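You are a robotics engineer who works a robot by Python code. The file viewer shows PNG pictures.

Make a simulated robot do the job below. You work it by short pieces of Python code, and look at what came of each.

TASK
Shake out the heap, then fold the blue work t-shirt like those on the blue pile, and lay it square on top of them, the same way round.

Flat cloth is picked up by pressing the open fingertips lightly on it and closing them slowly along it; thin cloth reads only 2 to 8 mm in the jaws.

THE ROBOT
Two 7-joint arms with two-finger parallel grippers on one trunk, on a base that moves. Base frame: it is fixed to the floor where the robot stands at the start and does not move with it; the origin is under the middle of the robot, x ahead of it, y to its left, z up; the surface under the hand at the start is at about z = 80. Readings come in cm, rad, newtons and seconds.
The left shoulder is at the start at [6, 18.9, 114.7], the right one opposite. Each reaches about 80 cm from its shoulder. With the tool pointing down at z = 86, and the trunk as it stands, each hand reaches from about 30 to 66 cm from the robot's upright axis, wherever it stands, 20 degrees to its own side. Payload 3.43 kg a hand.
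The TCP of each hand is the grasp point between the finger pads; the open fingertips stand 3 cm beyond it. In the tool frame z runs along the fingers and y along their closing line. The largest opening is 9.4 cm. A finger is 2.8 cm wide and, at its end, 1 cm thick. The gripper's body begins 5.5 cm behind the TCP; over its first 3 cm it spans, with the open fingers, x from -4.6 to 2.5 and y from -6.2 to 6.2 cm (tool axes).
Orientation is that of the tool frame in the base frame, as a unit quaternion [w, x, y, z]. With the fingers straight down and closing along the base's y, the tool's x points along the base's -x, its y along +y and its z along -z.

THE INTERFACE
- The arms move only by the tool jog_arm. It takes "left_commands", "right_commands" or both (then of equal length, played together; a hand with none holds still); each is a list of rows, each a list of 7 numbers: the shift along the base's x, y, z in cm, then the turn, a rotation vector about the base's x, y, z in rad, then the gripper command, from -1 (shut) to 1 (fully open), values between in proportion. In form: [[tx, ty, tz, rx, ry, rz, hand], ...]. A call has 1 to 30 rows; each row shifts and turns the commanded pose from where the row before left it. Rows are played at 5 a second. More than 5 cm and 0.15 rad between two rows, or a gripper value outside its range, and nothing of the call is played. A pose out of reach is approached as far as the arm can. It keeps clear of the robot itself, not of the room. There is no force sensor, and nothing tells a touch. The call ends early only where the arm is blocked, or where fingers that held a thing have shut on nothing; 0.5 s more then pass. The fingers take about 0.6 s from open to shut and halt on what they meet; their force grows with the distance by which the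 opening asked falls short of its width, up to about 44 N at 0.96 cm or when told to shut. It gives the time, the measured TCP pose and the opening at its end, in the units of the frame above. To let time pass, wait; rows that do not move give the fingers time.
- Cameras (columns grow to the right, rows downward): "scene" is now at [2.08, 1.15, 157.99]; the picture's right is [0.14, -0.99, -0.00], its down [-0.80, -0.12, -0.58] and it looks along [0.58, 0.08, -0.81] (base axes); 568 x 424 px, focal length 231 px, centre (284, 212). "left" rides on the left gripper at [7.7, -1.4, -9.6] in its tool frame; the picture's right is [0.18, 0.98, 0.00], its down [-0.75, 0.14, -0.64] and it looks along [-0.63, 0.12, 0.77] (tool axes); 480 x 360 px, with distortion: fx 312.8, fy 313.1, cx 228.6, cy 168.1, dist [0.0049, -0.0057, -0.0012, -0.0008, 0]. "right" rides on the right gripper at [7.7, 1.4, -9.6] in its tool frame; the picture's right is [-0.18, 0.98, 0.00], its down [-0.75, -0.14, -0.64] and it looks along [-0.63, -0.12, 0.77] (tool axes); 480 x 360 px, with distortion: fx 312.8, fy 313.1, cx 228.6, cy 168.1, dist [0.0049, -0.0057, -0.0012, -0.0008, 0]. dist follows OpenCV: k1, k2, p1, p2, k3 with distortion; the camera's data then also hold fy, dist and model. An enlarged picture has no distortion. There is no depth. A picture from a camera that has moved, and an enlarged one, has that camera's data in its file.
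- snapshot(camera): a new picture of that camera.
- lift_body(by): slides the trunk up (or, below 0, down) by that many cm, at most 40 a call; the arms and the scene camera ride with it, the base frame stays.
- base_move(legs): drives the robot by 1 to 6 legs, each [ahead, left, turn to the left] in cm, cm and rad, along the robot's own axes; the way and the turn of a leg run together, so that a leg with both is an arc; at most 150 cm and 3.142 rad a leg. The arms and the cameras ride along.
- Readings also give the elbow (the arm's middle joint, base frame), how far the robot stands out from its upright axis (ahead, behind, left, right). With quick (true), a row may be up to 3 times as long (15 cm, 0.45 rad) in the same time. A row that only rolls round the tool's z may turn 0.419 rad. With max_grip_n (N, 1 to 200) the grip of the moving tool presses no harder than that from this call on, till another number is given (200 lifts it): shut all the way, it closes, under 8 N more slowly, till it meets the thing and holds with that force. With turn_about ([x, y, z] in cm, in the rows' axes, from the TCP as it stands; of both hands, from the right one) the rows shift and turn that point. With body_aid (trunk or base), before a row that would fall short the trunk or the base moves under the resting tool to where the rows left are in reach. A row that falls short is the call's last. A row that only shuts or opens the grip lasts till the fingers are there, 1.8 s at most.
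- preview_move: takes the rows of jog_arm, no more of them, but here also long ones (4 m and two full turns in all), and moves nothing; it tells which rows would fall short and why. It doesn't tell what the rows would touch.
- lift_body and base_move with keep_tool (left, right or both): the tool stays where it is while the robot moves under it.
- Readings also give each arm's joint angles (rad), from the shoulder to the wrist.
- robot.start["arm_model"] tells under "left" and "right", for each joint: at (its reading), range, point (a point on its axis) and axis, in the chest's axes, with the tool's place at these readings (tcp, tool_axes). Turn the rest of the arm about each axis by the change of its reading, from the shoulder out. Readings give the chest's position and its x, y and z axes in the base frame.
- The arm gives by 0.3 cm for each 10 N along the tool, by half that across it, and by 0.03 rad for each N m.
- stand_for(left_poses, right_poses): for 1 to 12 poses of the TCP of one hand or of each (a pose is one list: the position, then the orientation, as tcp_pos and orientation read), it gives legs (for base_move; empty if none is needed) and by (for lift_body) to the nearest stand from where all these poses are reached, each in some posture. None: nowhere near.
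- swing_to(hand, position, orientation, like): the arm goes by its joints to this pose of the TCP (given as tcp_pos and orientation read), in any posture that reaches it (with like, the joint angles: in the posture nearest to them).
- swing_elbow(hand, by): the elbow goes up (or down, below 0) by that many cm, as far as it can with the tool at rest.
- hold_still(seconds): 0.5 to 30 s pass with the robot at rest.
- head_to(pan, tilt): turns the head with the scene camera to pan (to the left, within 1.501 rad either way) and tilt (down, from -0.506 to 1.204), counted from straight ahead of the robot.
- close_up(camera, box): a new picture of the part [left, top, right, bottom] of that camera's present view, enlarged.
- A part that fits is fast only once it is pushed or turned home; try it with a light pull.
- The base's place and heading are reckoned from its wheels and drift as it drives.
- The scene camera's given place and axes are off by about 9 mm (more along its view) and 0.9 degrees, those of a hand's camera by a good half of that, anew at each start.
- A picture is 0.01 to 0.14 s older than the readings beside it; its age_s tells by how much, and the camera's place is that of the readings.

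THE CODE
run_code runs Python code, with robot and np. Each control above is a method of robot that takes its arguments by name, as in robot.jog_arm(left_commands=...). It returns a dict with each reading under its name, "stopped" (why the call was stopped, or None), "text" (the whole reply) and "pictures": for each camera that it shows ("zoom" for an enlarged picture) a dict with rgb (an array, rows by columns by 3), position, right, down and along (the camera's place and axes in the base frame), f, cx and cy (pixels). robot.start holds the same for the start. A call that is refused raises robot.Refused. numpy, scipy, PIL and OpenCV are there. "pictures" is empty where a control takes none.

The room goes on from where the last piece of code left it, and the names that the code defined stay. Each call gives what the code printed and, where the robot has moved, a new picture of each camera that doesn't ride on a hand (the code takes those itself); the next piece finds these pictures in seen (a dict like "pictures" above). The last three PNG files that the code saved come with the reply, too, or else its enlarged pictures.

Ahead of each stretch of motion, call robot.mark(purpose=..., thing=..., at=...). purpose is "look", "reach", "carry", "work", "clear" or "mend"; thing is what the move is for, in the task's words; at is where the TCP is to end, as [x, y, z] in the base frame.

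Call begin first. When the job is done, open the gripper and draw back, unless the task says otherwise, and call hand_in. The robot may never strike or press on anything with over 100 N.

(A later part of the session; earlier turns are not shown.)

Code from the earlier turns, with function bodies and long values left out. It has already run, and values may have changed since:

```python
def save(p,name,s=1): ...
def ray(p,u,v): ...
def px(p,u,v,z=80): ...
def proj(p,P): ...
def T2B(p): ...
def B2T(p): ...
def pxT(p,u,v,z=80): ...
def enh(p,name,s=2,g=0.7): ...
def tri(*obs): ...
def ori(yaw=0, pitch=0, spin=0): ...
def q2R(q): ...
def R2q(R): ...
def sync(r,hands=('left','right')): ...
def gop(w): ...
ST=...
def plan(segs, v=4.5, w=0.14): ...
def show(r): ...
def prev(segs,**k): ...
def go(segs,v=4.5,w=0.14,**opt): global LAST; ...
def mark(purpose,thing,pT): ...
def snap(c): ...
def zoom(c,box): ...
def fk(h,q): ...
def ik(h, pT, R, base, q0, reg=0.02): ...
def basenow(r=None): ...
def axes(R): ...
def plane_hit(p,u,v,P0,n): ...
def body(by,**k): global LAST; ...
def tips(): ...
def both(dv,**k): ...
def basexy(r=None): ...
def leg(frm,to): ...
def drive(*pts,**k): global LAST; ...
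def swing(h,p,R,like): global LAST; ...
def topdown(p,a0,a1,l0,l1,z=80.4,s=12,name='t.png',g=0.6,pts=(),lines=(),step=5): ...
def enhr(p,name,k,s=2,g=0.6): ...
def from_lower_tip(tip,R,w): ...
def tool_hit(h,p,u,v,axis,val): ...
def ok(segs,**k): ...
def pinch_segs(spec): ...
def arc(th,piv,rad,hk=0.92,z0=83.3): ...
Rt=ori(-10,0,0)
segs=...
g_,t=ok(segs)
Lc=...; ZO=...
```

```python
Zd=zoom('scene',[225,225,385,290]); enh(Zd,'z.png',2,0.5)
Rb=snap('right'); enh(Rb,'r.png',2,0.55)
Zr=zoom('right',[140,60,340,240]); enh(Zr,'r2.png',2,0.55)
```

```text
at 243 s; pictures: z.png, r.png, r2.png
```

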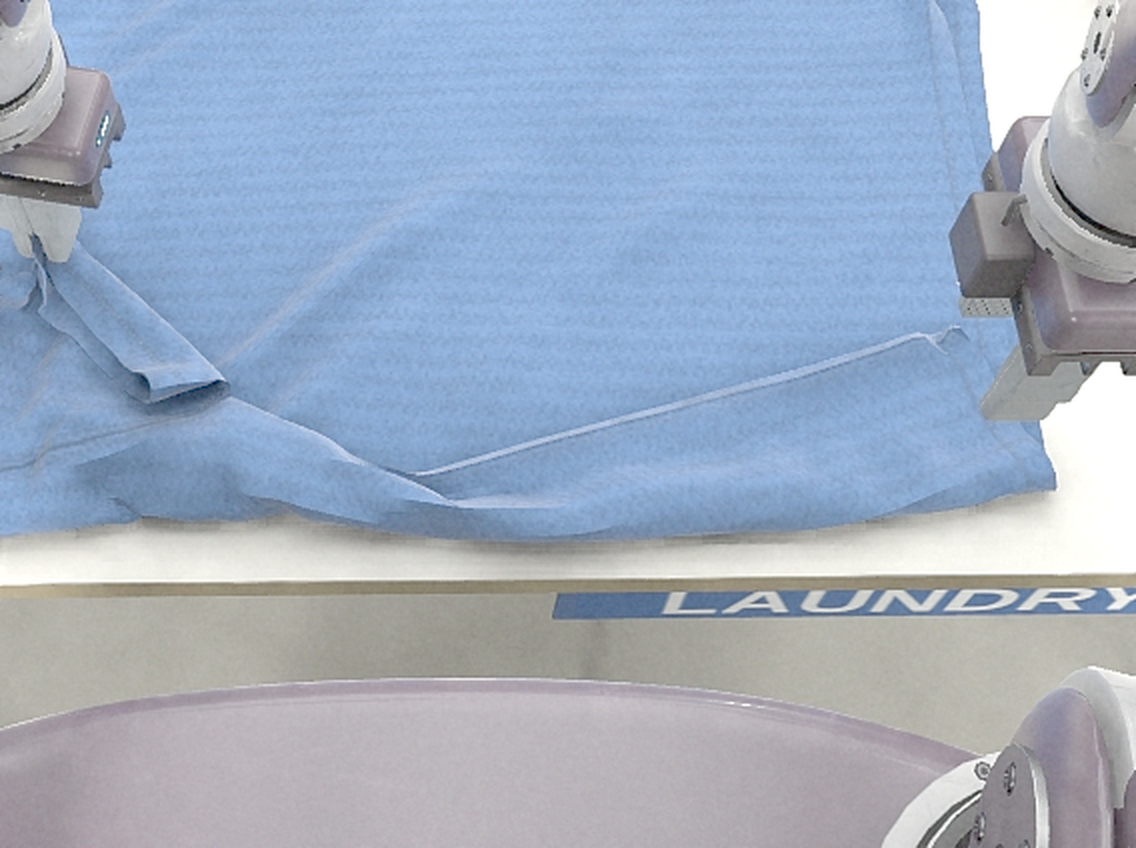

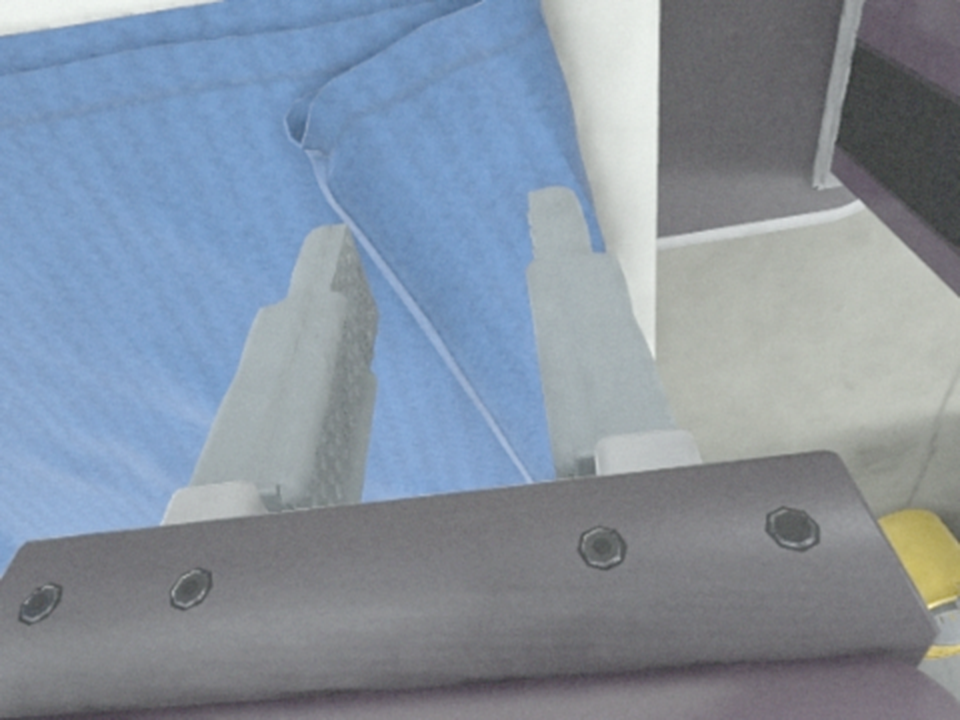

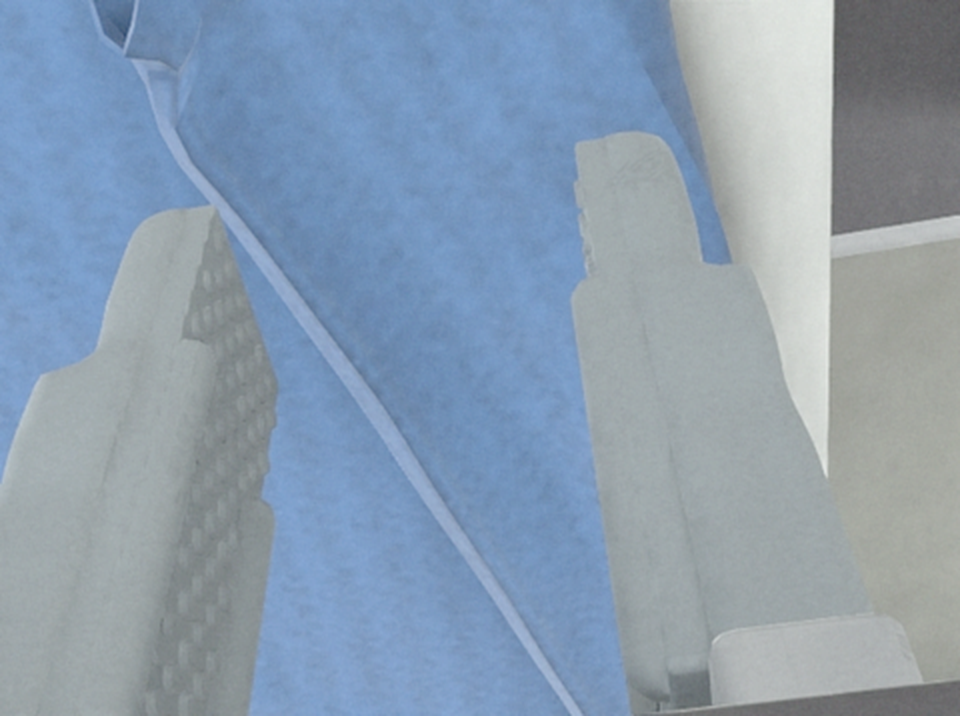

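```python
print(pxT(Rb,305/2,150/2,81.2).round(1),pxT(Rb,345/2,215/2,80.8).round(1),pxT(Rb,540/2,5/2,80.5).round(1))
mark('mend','near flap of the blue work t-shirt',[46.5,-53.3,83.2])
segs=[dict(right=([47,-52.2,86],None,-1),v=2.5),dict(right=([47,-52.2,83.25],None,None),v=1.0),
      dict(right=([46.2,-53.4,83.25],None,None),left=([52,-5.8,88],None,None),v=1.0),dict(left=([52,-4.6,92],None,None),v=1.2)]
g_,t=ok(segs); print(t)
if g_:
    r=go(segs)
    Zd=zoom('scene',[180,200,385,290]); enh(Zd,'z.png',2,0.5)
    Rb=snap('right'); enh(Rb,'r.png',2,0.55)
```

```text
[ 48.4 -51.9  81.2] [ 47.9 -49.1  80.8] [ 40.  -54.7  80.5]
every row is in reach
left T [51.99 -4.62 92.  ] err [-0.01 -0.02  0.  ] rot err 0.009 open 0.43 q [ 0.07  0.35  0.62  1.7   0.01  0.48 -0.26]
right T [ 46.36 -53.45  83.46] err [ 0.16 -0.05  0.21] rot err 0.006 open 0.0 q [ 0.28  0.43  0.84  1.68  0.01  0.19 -1.87]
base T [  9.9 -25.8] hd 0.001 chest z 113.9 t 245.9 stopped None
at 246 s; pictures: scene, z.png, r.png
```

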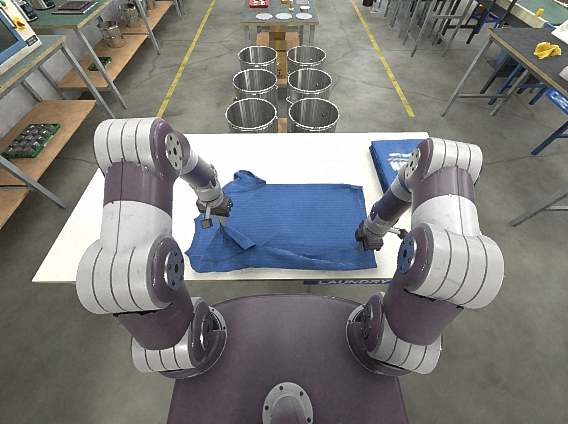

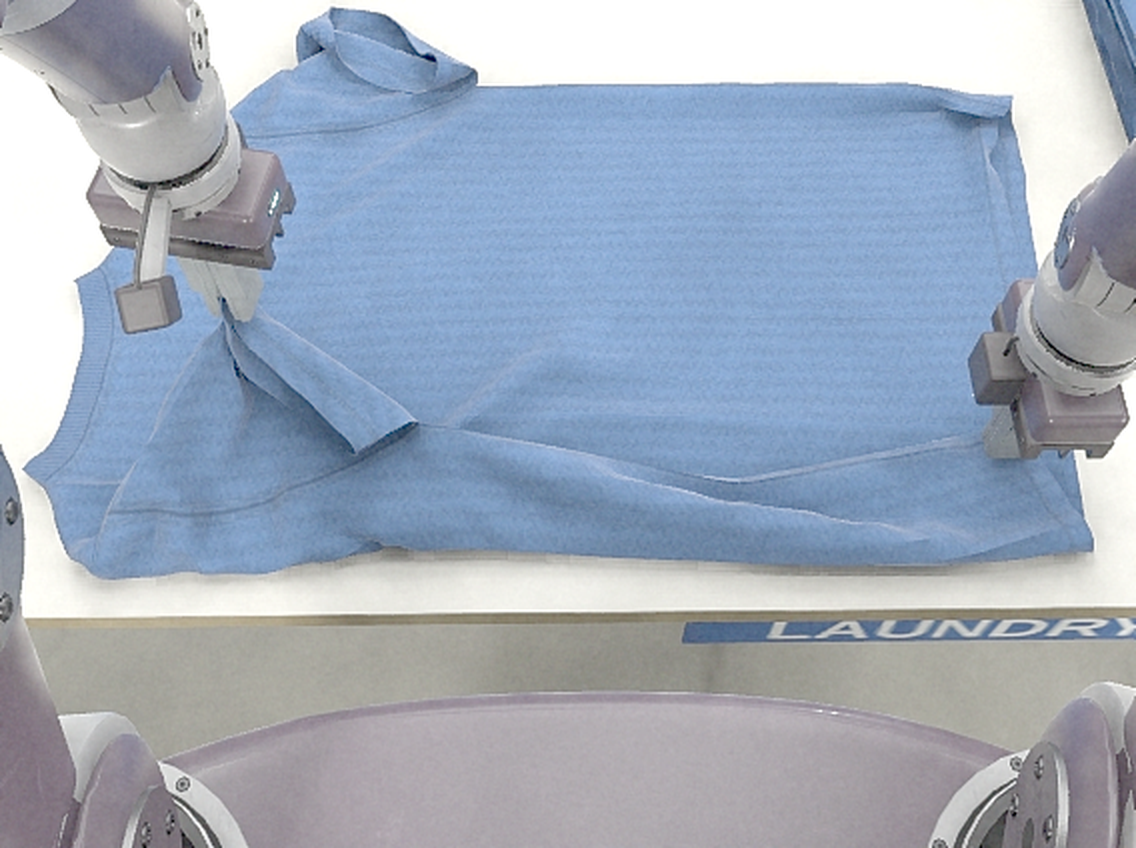

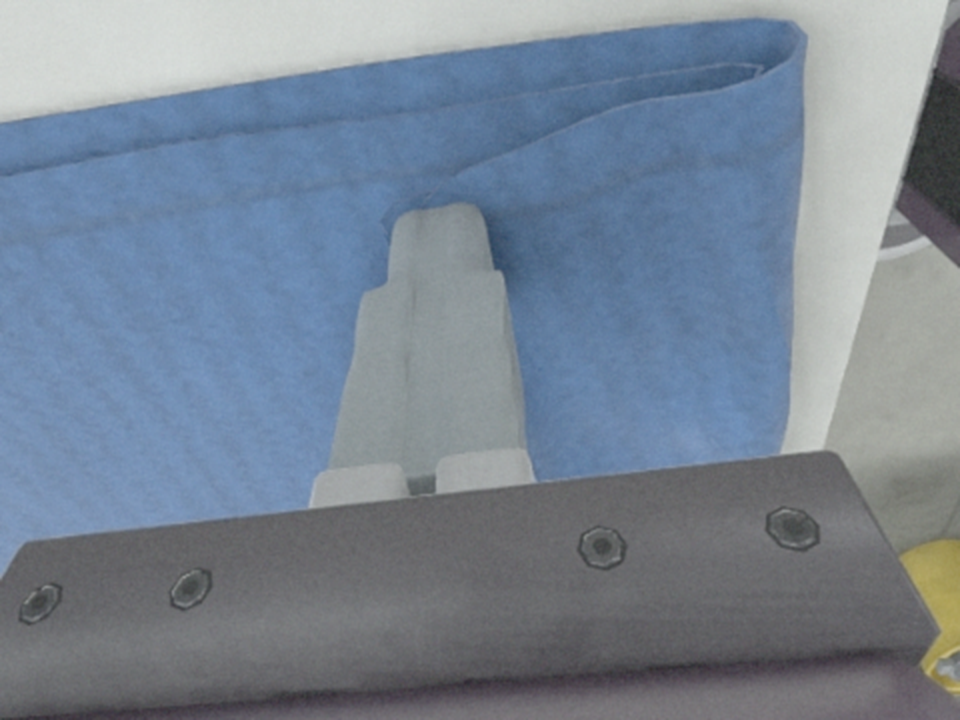

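```python
Rr=ST['right']['R']
c=[46.6,-52.8,83.33]
segs=[dict(right=([46.4,-53.2,85],None,gop(3.4)),n=2),dict(right=(c,None,None),v=0.8)]
r=go(segs); Ra=snap('right')
r=go(pinch_segs({'right':(c,Rr,3.4,[-1,0,0])})); Rb=snap('right')
if LAST['right_opening']>0.1:
    r=go([dict(right=([45.2,-53.6,85.3],None,None),n=2),dict(right=([45.2,-55.2,85.5],None,None),v=0.7)])
Rc=snap('right')
enh({'rgb':np.hstack([Ra['rgb'],Rb['rgb'],Rc['rgb']])},'r.png',1,0.55)
Zd=zoom('scene',[180,200,385,290]); enh(Zd,'z.png',2,0.5)
```

```text
left T [51.93 -4.61 92.02] err [-0.07 -0.01  0.02] rot err 0.008 open 0.43 q [ 0.07  0.35  0.62  1.7   0.01  0.48 -0.26]
right T [ 46.65 -52.88  83.4 ] err [ 0.05 -0.08  0.07] rot err 0.006 open 3.41 q [ 0.26  0.44  0.83  1.67 -0.01  0.21 -1.82]
base T [  9.9 -25.8] hd 0.001 chest z 113.91 t 247.8 stopped None
left T [51.96 -4.61 92.01] err [-0.04 -0.01  0.01] rot err 0.008 open 0.43 q [ 0.07  0.35  0.62  1.7   0.01  0.48 -0.26]
right T [ 45.3  -52.86  83.42] err [ 0.2  -0.06  0.09] rot err 0.006 open 0.41 q [ 0.27  0.4   0.86  1.72 -0.03  0.16 -1.81]
base T [  9.9 -25.8] hd 0.001 chest z 113.9 t 249.2 stopped None
left T [51.97 -4.64 92.02] err [-0.03 -0.04  0.02] rot err 0.007 open 0.43 q [ 0.07  0.35  0.62  1.7   0.01  0.48 -0.26]
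right T [ 45.26 -55.24  85.46] err [ 0.06 -0.04 -0.04] rot err 0.004 open 0.38 q [ 0.34  0.36  0.82  1.74 -0.01  0.22 -1.9 ]
base T [  9.9 -25.8] hd 0.001 chest z 113.9 t 250.8 stopped None
at 251 s; pictures: scene, r.png, z.png
```

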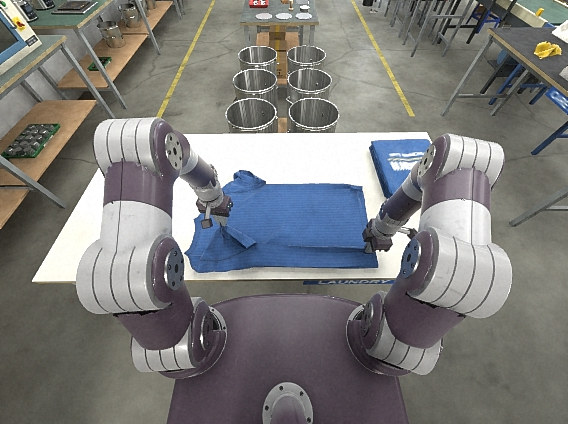

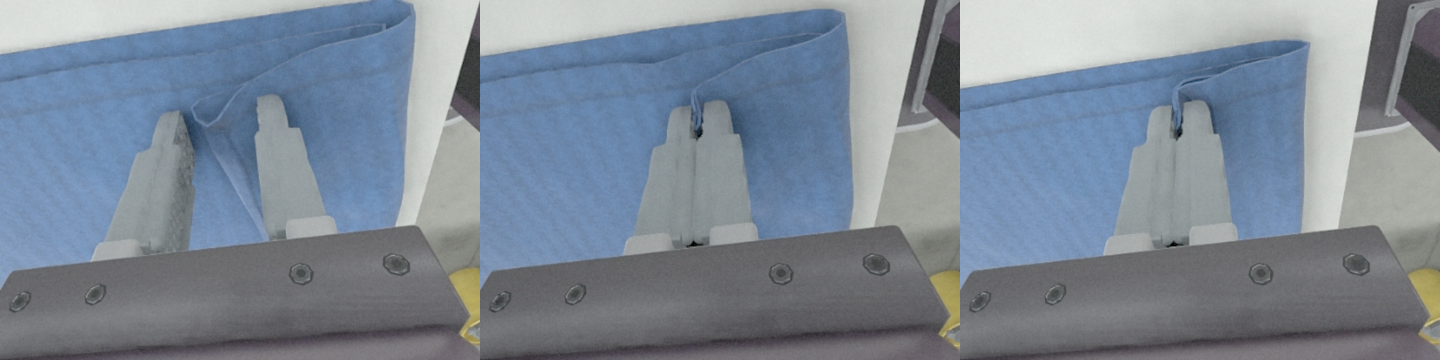

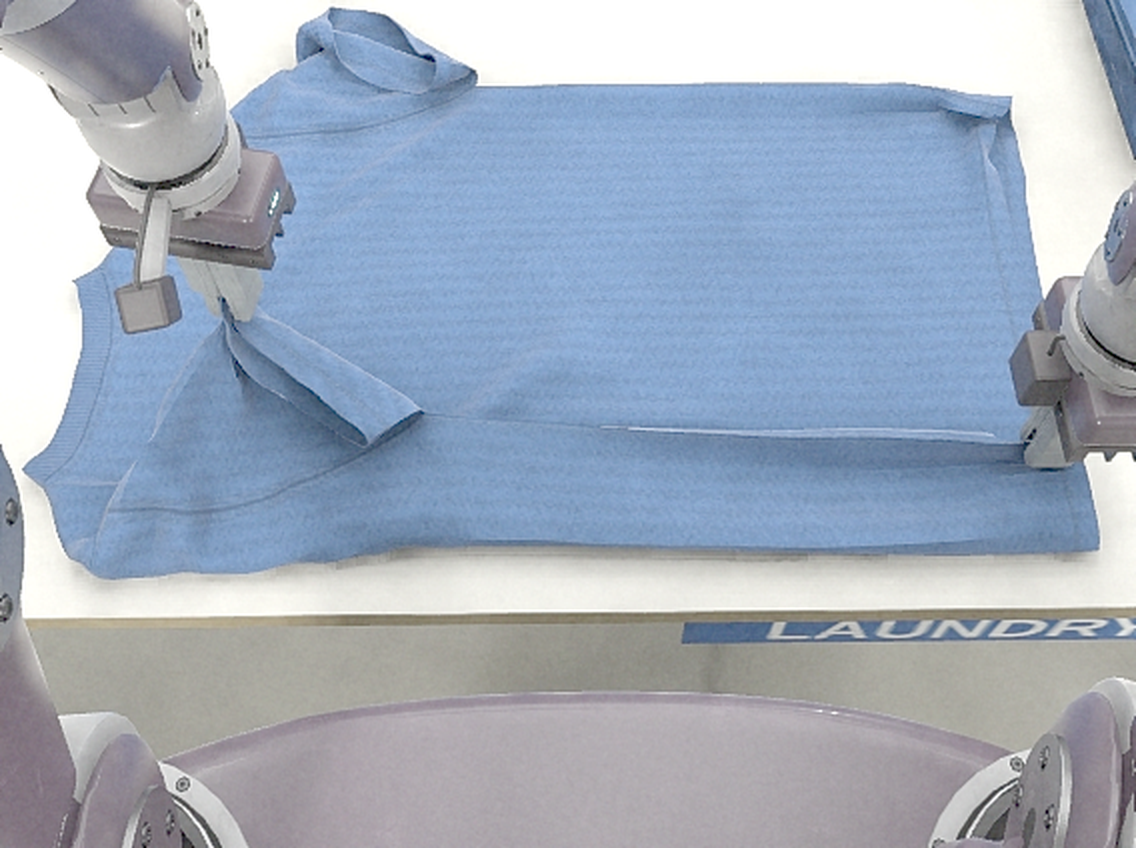

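```python
mark('work','near flap of the blue work t-shirt (fold)',[54.3,-6,84])
r=go([dict(left=([54.3,-6.0,84.1],None,None),right=([45.2,-54.9,83.8],None,None),v=1.6)])
ZO=zoom('scene',[160,150,390,300]); topdown(ZO,32,92,-64,20,s=13,z=80.6)
```

```text
left T [54.33 -5.99 84.1 ] err [0.03 0.01 0.  ] rot err 0.007 open 0.43 q [ 0.03  0.6   0.65  1.51  0.01  0.37 -0.22]
right T [ 45.25 -54.94  83.72] err [ 0.05 -0.04 -0.08] rot err 0.004 open 0.38 q [ 0.33  0.41  0.84  1.71 -0.02  0.18 -1.88]
base T [  9.9 -25.8] hd 0.001 chest z 113.91 t 252.8 stopped None
at 253 s; pictures: scene, t.png
```

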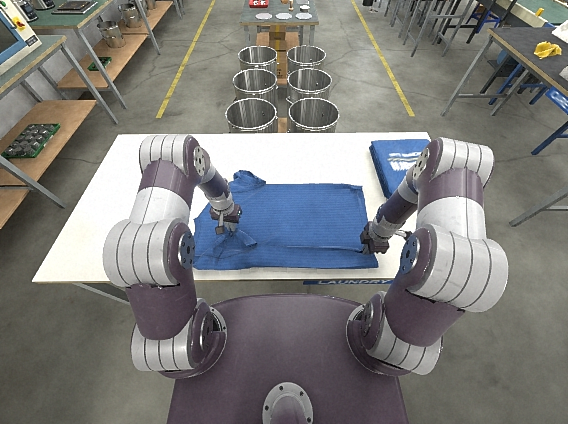

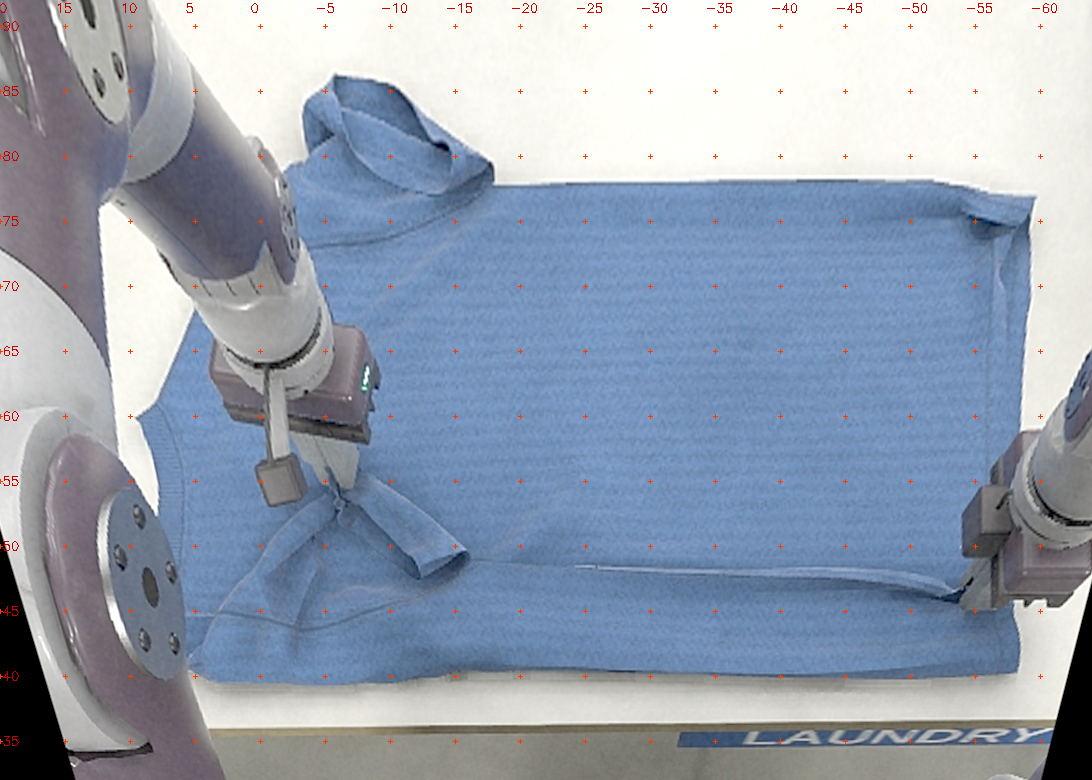

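```python
segs=[dict(left=([54.3,-6,84.3],None,gop(3.5)),right=([45.4,-54.9,83.9],None,gop(3)),n=3),
      dict(left=([55.5,-6,86.5],None,None),right=([49,-55,83.9],None,None),v=1.3),
      dict(left=([58,-6,91],ori(-25,0,0),None),right=([52,-55,89],None,None),v=3),
      dict(left=([70,-4,92],ori(-90,0,0),gop(5)),right=([63,-54,89],None,gop(4.5)))]
g_,t=ok(segs); print(t)
if g_:
    mark('clear','blue work t-shirt',[58,-6,91])
    r=go(segs)
    ZO=zoom('scene',[160,150,390,300]); topdown(ZO,32,92,-64,20,s=13,z=80.6)
    mark('reach','far sleeve and far hem corner of the blue work t-shirt',[81,-4,92])
    r=drive((21,-26,0))
    Lc=snap('left'); Rc=snap('right'); enh({'rgb':np.hstack([Lc['rgb'],Rc['rgb']])},'r.png',2,0.55)
```

```text
every row is in reach
left T [70.05 -4.09 91.94] err [ 0.05 -0.09 -0.06] rot err 0.007 open 4.85 q [ 0.05  1.06  0.09  1.02 -0.    0.97 -1.62]
right T [ 63.01 -54.1   88.89] err [ 0.01 -0.1  -0.11] rot err 0.003 open 4.58 q [ 0.2   0.77  0.47  1.18  0.    0.73 -1.77]
base T [  9.9 -25.8] hd 0.001 chest z 113.91 t 262.7 stopped None
left T [81.14 -4.3  92.  ] err [0. 0. 0.] rot err 0.000 open 4.85 q [ 0.05  1.05  0.1   1.03 -0.    0.96 -1.62]
right T [ 74.12 -54.3   88.9 ] err [0. 0. 0.] rot err 0.000 open 4.58 q [ 0.2   0.76  0.47  1.18  0.    0.73 -1.77]
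base T [ 21. -26.] hd -0.002 chest z 113.9 t 264.6 stopped None
stands out [65.0, 26.0, 32.0, 39.0]
at 265 s; pictures: scene, t.png, r.png
```

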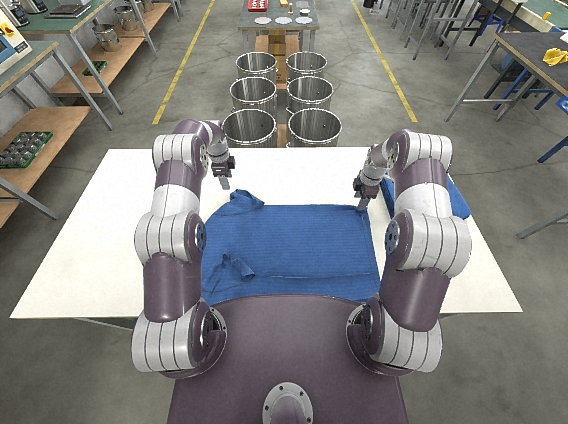

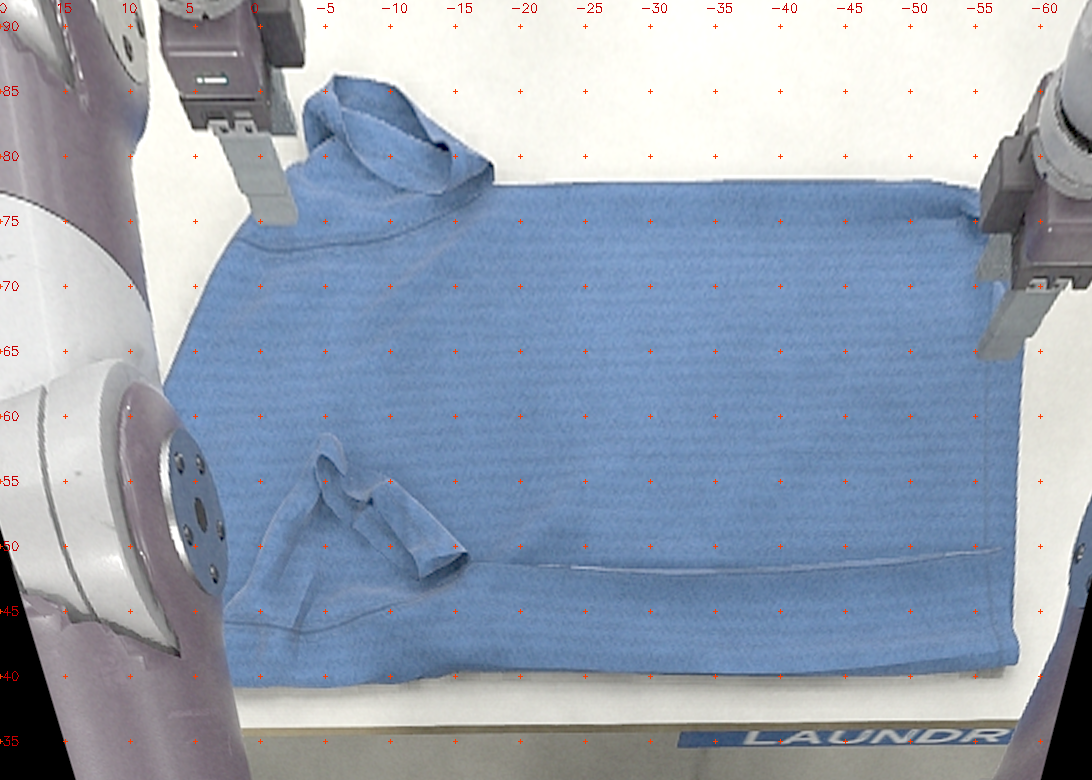

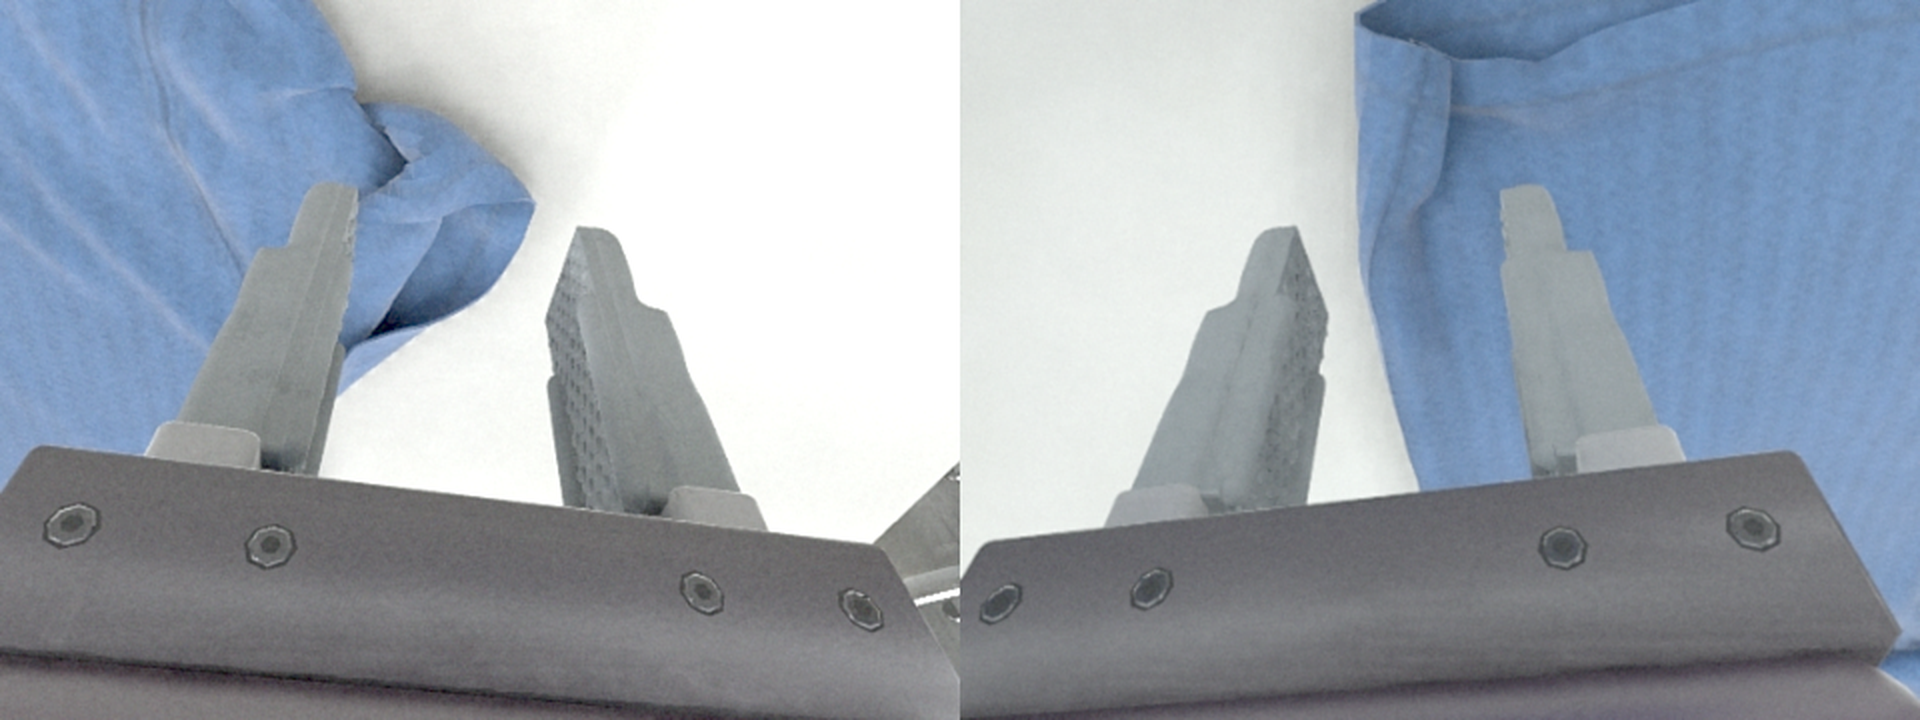

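```python
Zf=zoom('scene',[215,175,285,225]); enh(Zf,'z.png',2,0.5)
Zl=zoom('left',[120,30,300,200]); enh(Zl,'l.png',2,0.5)
for nm,uv,z in [('top corner',(533,203),81.5),('top corner',(533,203),82.5),('back edge',(443,220),83),('front wall',(490,287),82.5),('seam',(145,20),80.5)]:
    print(nm,pxT(Lc,uv[0]/2,uv[1]/2,z).round(1))
for nm,uv,z in [('fold corner',(395,12),80.8),('turned corner',(490,62),81.3),('side',(397,200),80.6),('side2',(425,360),80.5),('side3',(458,490),80.5),('seam',(460,210),81.3),('near fold',(955,690),80.5)]:
    print(nm,pxT(Rc,uv[0]/2,uv[1]/2,z).round(1))
```

```text
top corner [84.4 -6.7 81.5]
top corner [84.2 -6.3 82.5]
back edge [81.2 -7.2 83. ]
front wall [83.5 -9.9 82.5]
seam [71.2 -3.3 80.5]
fold corner [ 75.  -58.2  80.8]
turned corner [ 72.8 -56.7  81.3]
side [ 76.3 -52.9  80.6]
side2 [ 77.  -46.   80.5]
side3 [ 77.3 -37.6  80.5]
seam [ 74.4 -52.6  81.3]
near fold [46.6 -7.8 80.5]
at 265 s; pictures: z.png, l.png
```

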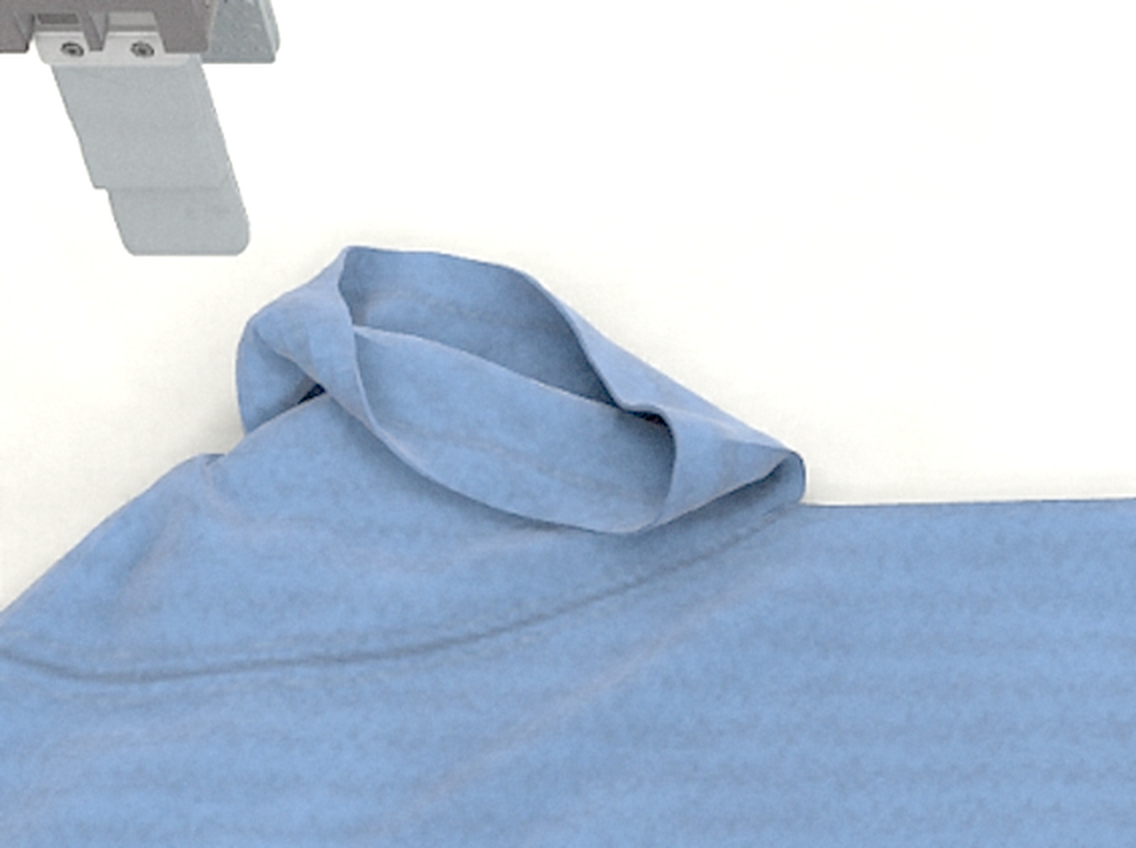

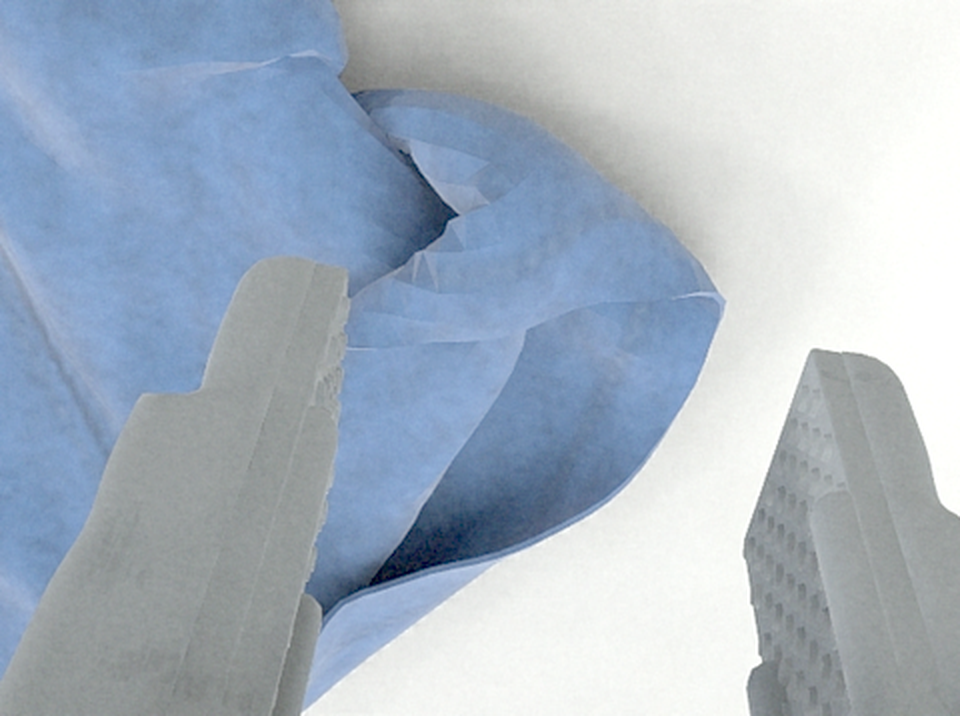

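```python
RLf=ori(0,4,-108); RRf=ori(90,0,0)
spec={'left':([81.4,-8.1,84.35],RLf,7.2,[0.55,-0.18,0]),'right':([74.1,-55.0,83.45],RRf,4.7,[0.65,0,0])}
segs=[dict(left=([81.4,-8.1,88],RLf,gop(7.2)),right=([74.1,-55,86],RRf,gop(4.7)),v=2),
      dict(left=(spec['left'][0],),right=(spec['right'][0],),v=1.2)]
g_,t=ok(segs+pinch_segs(spec)); print(t)
if g_:
    r=go(segs)
    La=snap('left'); Ra=snap('right')
    enh({'rgb':np.hstack([La['rgb'],Ra['rgb']])},'r.png',2,0.55)
```

```text
every row is in reach
left T [81.4  -8.1  84.35] err [0. 0. 0.] rot err 0.003 open 7.25 q [-0.02  1.15  0.17  1.02 -0.    0.74 -1.86]
right T [ 74.12 -54.94  83.42] err [ 0.02  0.06 -0.03] rot err 0.003 open 4.58 q [ 0.21  0.9   0.48  1.1   0.    0.65 -1.78]
base T [ 21. -26.] hd -0.002 chest z 113.9 t 266.5 stopped None
at 267 s; pictures: scene, r.png
```

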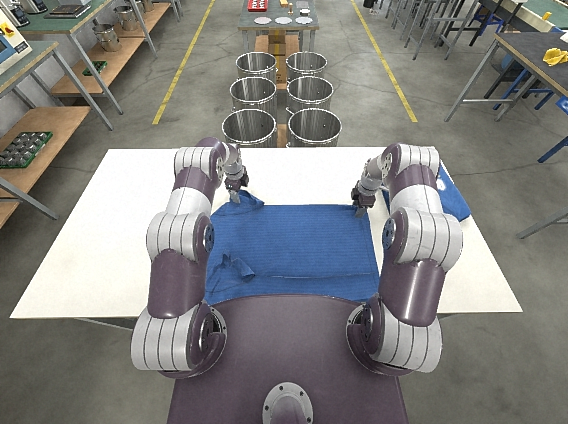

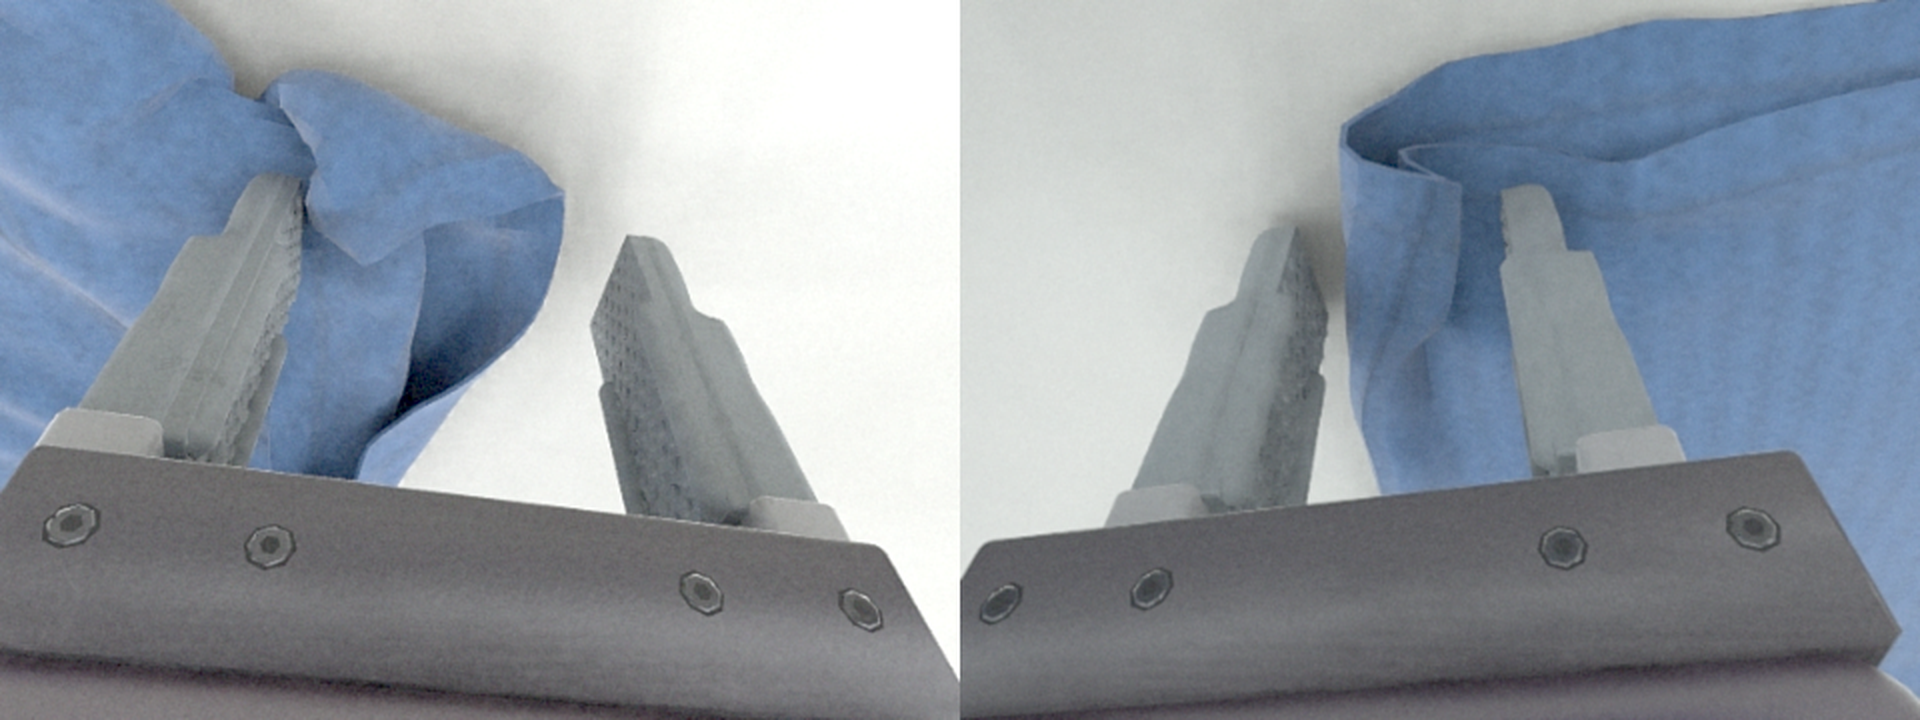

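```python
r=go(pinch_segs(spec))
La=snap('left'); Ra=snap('right')
if LAST['left_opening']>0.1 and LAST['right_opening']>0.1:
    mark('work','far side of the blue work t-shirt (fold)',[48.5,-8,84.3])
    r=go([dict(left=([82,-8.4,88],None,None),right=([75,-55,84.7],None,None),n=2),dict(left=([79,-8,93],ori(0,4,-100),None),right=([73.5,-55,86.5],None,None),n=3)])
Lb=snap('left'); Rb=snap('right')
enh({'rgb':np.vstack([np.hstack([La['rgb'],Ra['rgb']]),np.hstack([Lb['rgb'],Rb['rgb']])])},'r.png',2,0.55)
Zd=zoom('scene',[195,160,400,310]); enh(Zd,'z.png',2,0.5)
```

```text
left T [83.34 -8.74 84.33] err [ 0.07 -0.03 -0.02] rot err 0.003 open 0.17 q [-0.03  1.25  0.1   0.89 -0.01  0.83 -1.85]
right T [ 75.45 -54.92  83.41] err [-0.04  0.08 -0.04] rot err 0.002 open 0.31 q [ 0.2   0.95  0.45  1.05  0.    0.7  -1.78]
base T [ 21. -26.] hd -0.002 chest z 113.9 t 268.9 stopped None
left T [79.02 -8.05 92.99] err [ 0.02 -0.05 -0.01] rot err 0.007 open 0.17 q [-0.01  0.87  0.2   1.23  0.    0.78 -1.74]
right T [ 73.44 -54.96  86.45] err [-0.06  0.04 -0.05] rot err 0.002 open 0.31 q [ 0.22  0.8   0.49  1.17  0.    0.68 -1.79]
base T [ 21. -26.] hd -0.002 chest z 113.9 t 270.3 stopped None
at 271 s; pictures: scene, r.png, z.png
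```

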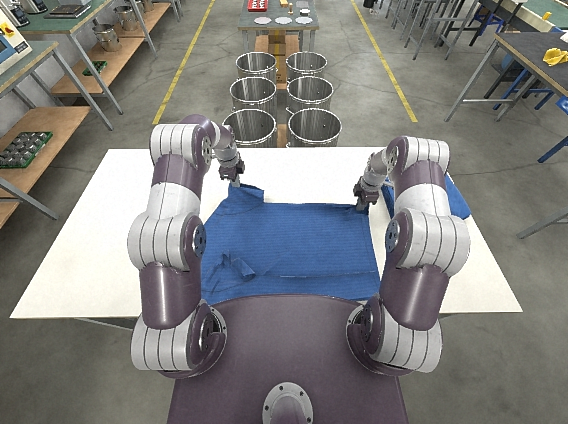

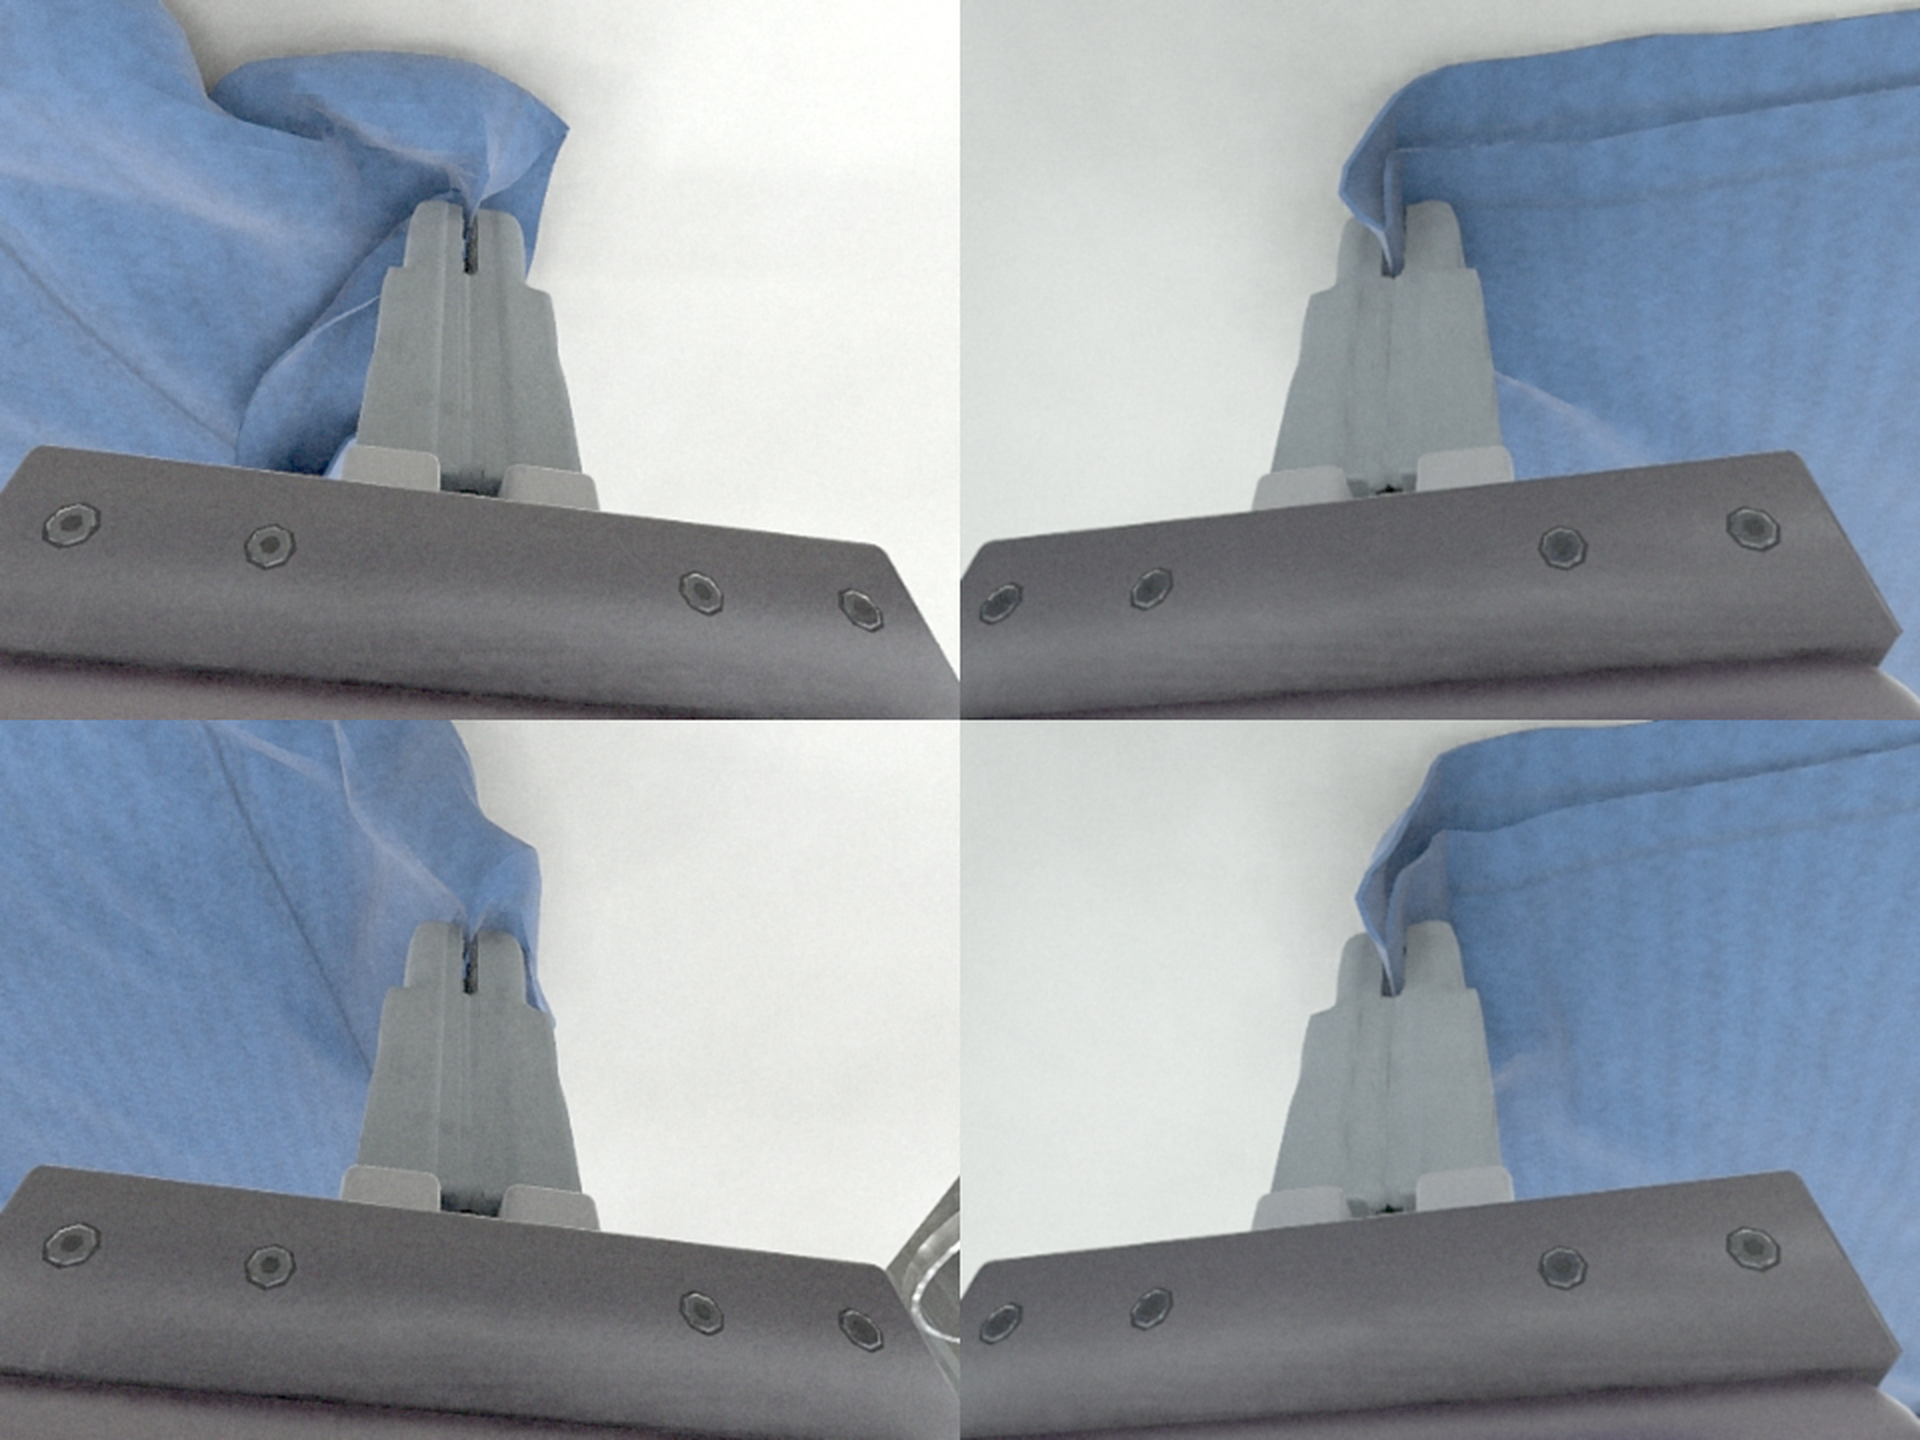

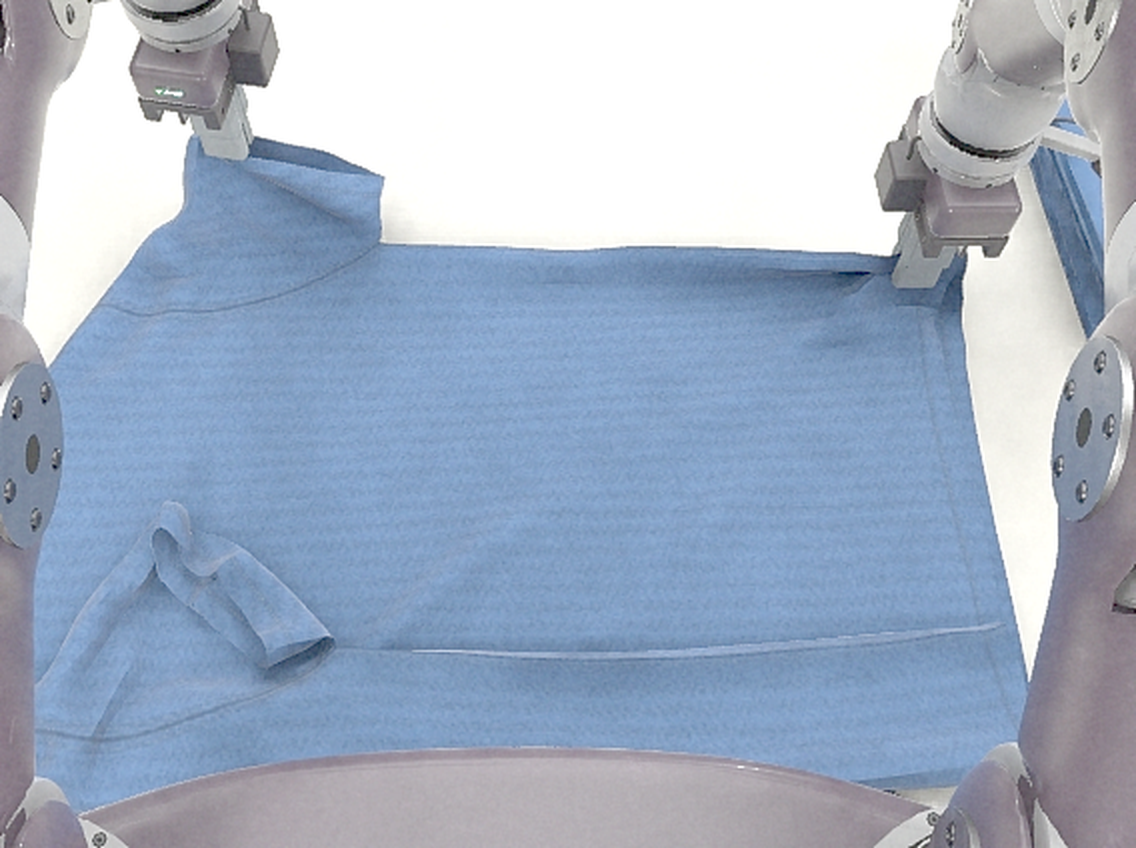

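```python
r=go([dict(left=([75,-7.6,96.5],ori(0,2,-95),None),right=([72.8,-55.2,87.5],None,None),n=2),dict(left=([70.8,-7.3,98.3],ori(0,0,-90),None),right=([72.5,-55.3,87.8],None,None),n=2)])
r=drive((13,-26,0))
pl=ST['left']['p'].copy(); pr=ST['right']['p'].copy()
segs=[dict(left=([57.5,-7.2,95],None,None),right=([63.8,-55.3,86.5],None,None),n=3),
      dict(left=([53,-7.2,90],None,None),right=([63.2,-55.3,85.2],None,None),n=3),
      dict(left=([50.5,-7.2,85.8],None,None),right=([63.0,-55.3,84.0],None,None),n=3)]
g_,t=ok(segs); print(t)
if g_:
    r=go(segs)
    Lb=snap('left'); Rb=snap('right'); enh({'rgb':np.hstack([Lb['rgb'],Rb['rgb']])},'r.png',2,0.55)
    ZO=zoom('scene',[160,160,400,305]); topdown(ZO,32,82,-64,20,s=13,z=80.8)
```

```text
left T [70.84 -7.29 98.31] err [0.04 0.01 0.01] rot err 0.004 open 0.17 q [-0.    0.54  0.27  1.56 -0.    0.77 -1.57]
right T [ 72.45 -55.23  87.74] err [-0.05  0.07 -0.06] rot err 0.002 open 0.31 q [ 0.22  0.74  0.51  1.23  0.    0.67 -1.8 ]
base T [ 21. -26.] hd -0.002 chest z 113.9 t 272.0 stopped None
left T [62.71 -7.27 98.26] err [0. 0. 0.] rot err 0.000 open 0.17 q [-0.    0.54  0.27  1.56 -0.    0.77 -1.56]
right T [ 64.43 -55.11  87.7 ] err [0. 0. 0.] rot err 0.000 open 0.31 q [ 0.22  0.74  0.51  1.22  0.    0.67 -1.8 ]
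base T [ 12.9 -26.1] hd 0.005 chest z 113.91 t 274.1 stopped None
stands out [56.0, 25.0, 29.0, 40.0]
every row is in reach
left T [50.38 -7.19 85.84] err [-0.12  0.01  0.04] rot err 0.004 open 0.17 q [-0.    0.48  0.59  1.89 -0.02  0.18 -1.54]
right T [ 62.99 -55.34  84.09] err [-0.01 -0.04  0.09] rot err 0.002 open 0.31 q [ 0.24  0.78  0.55  1.23  0.    0.58 -1.81]
base T [ 12.9 -26.1] hd 0.005 chest z 113.9 t 276.9 stopped None
at 277 s; pictures: scene, r.png, t.png
```

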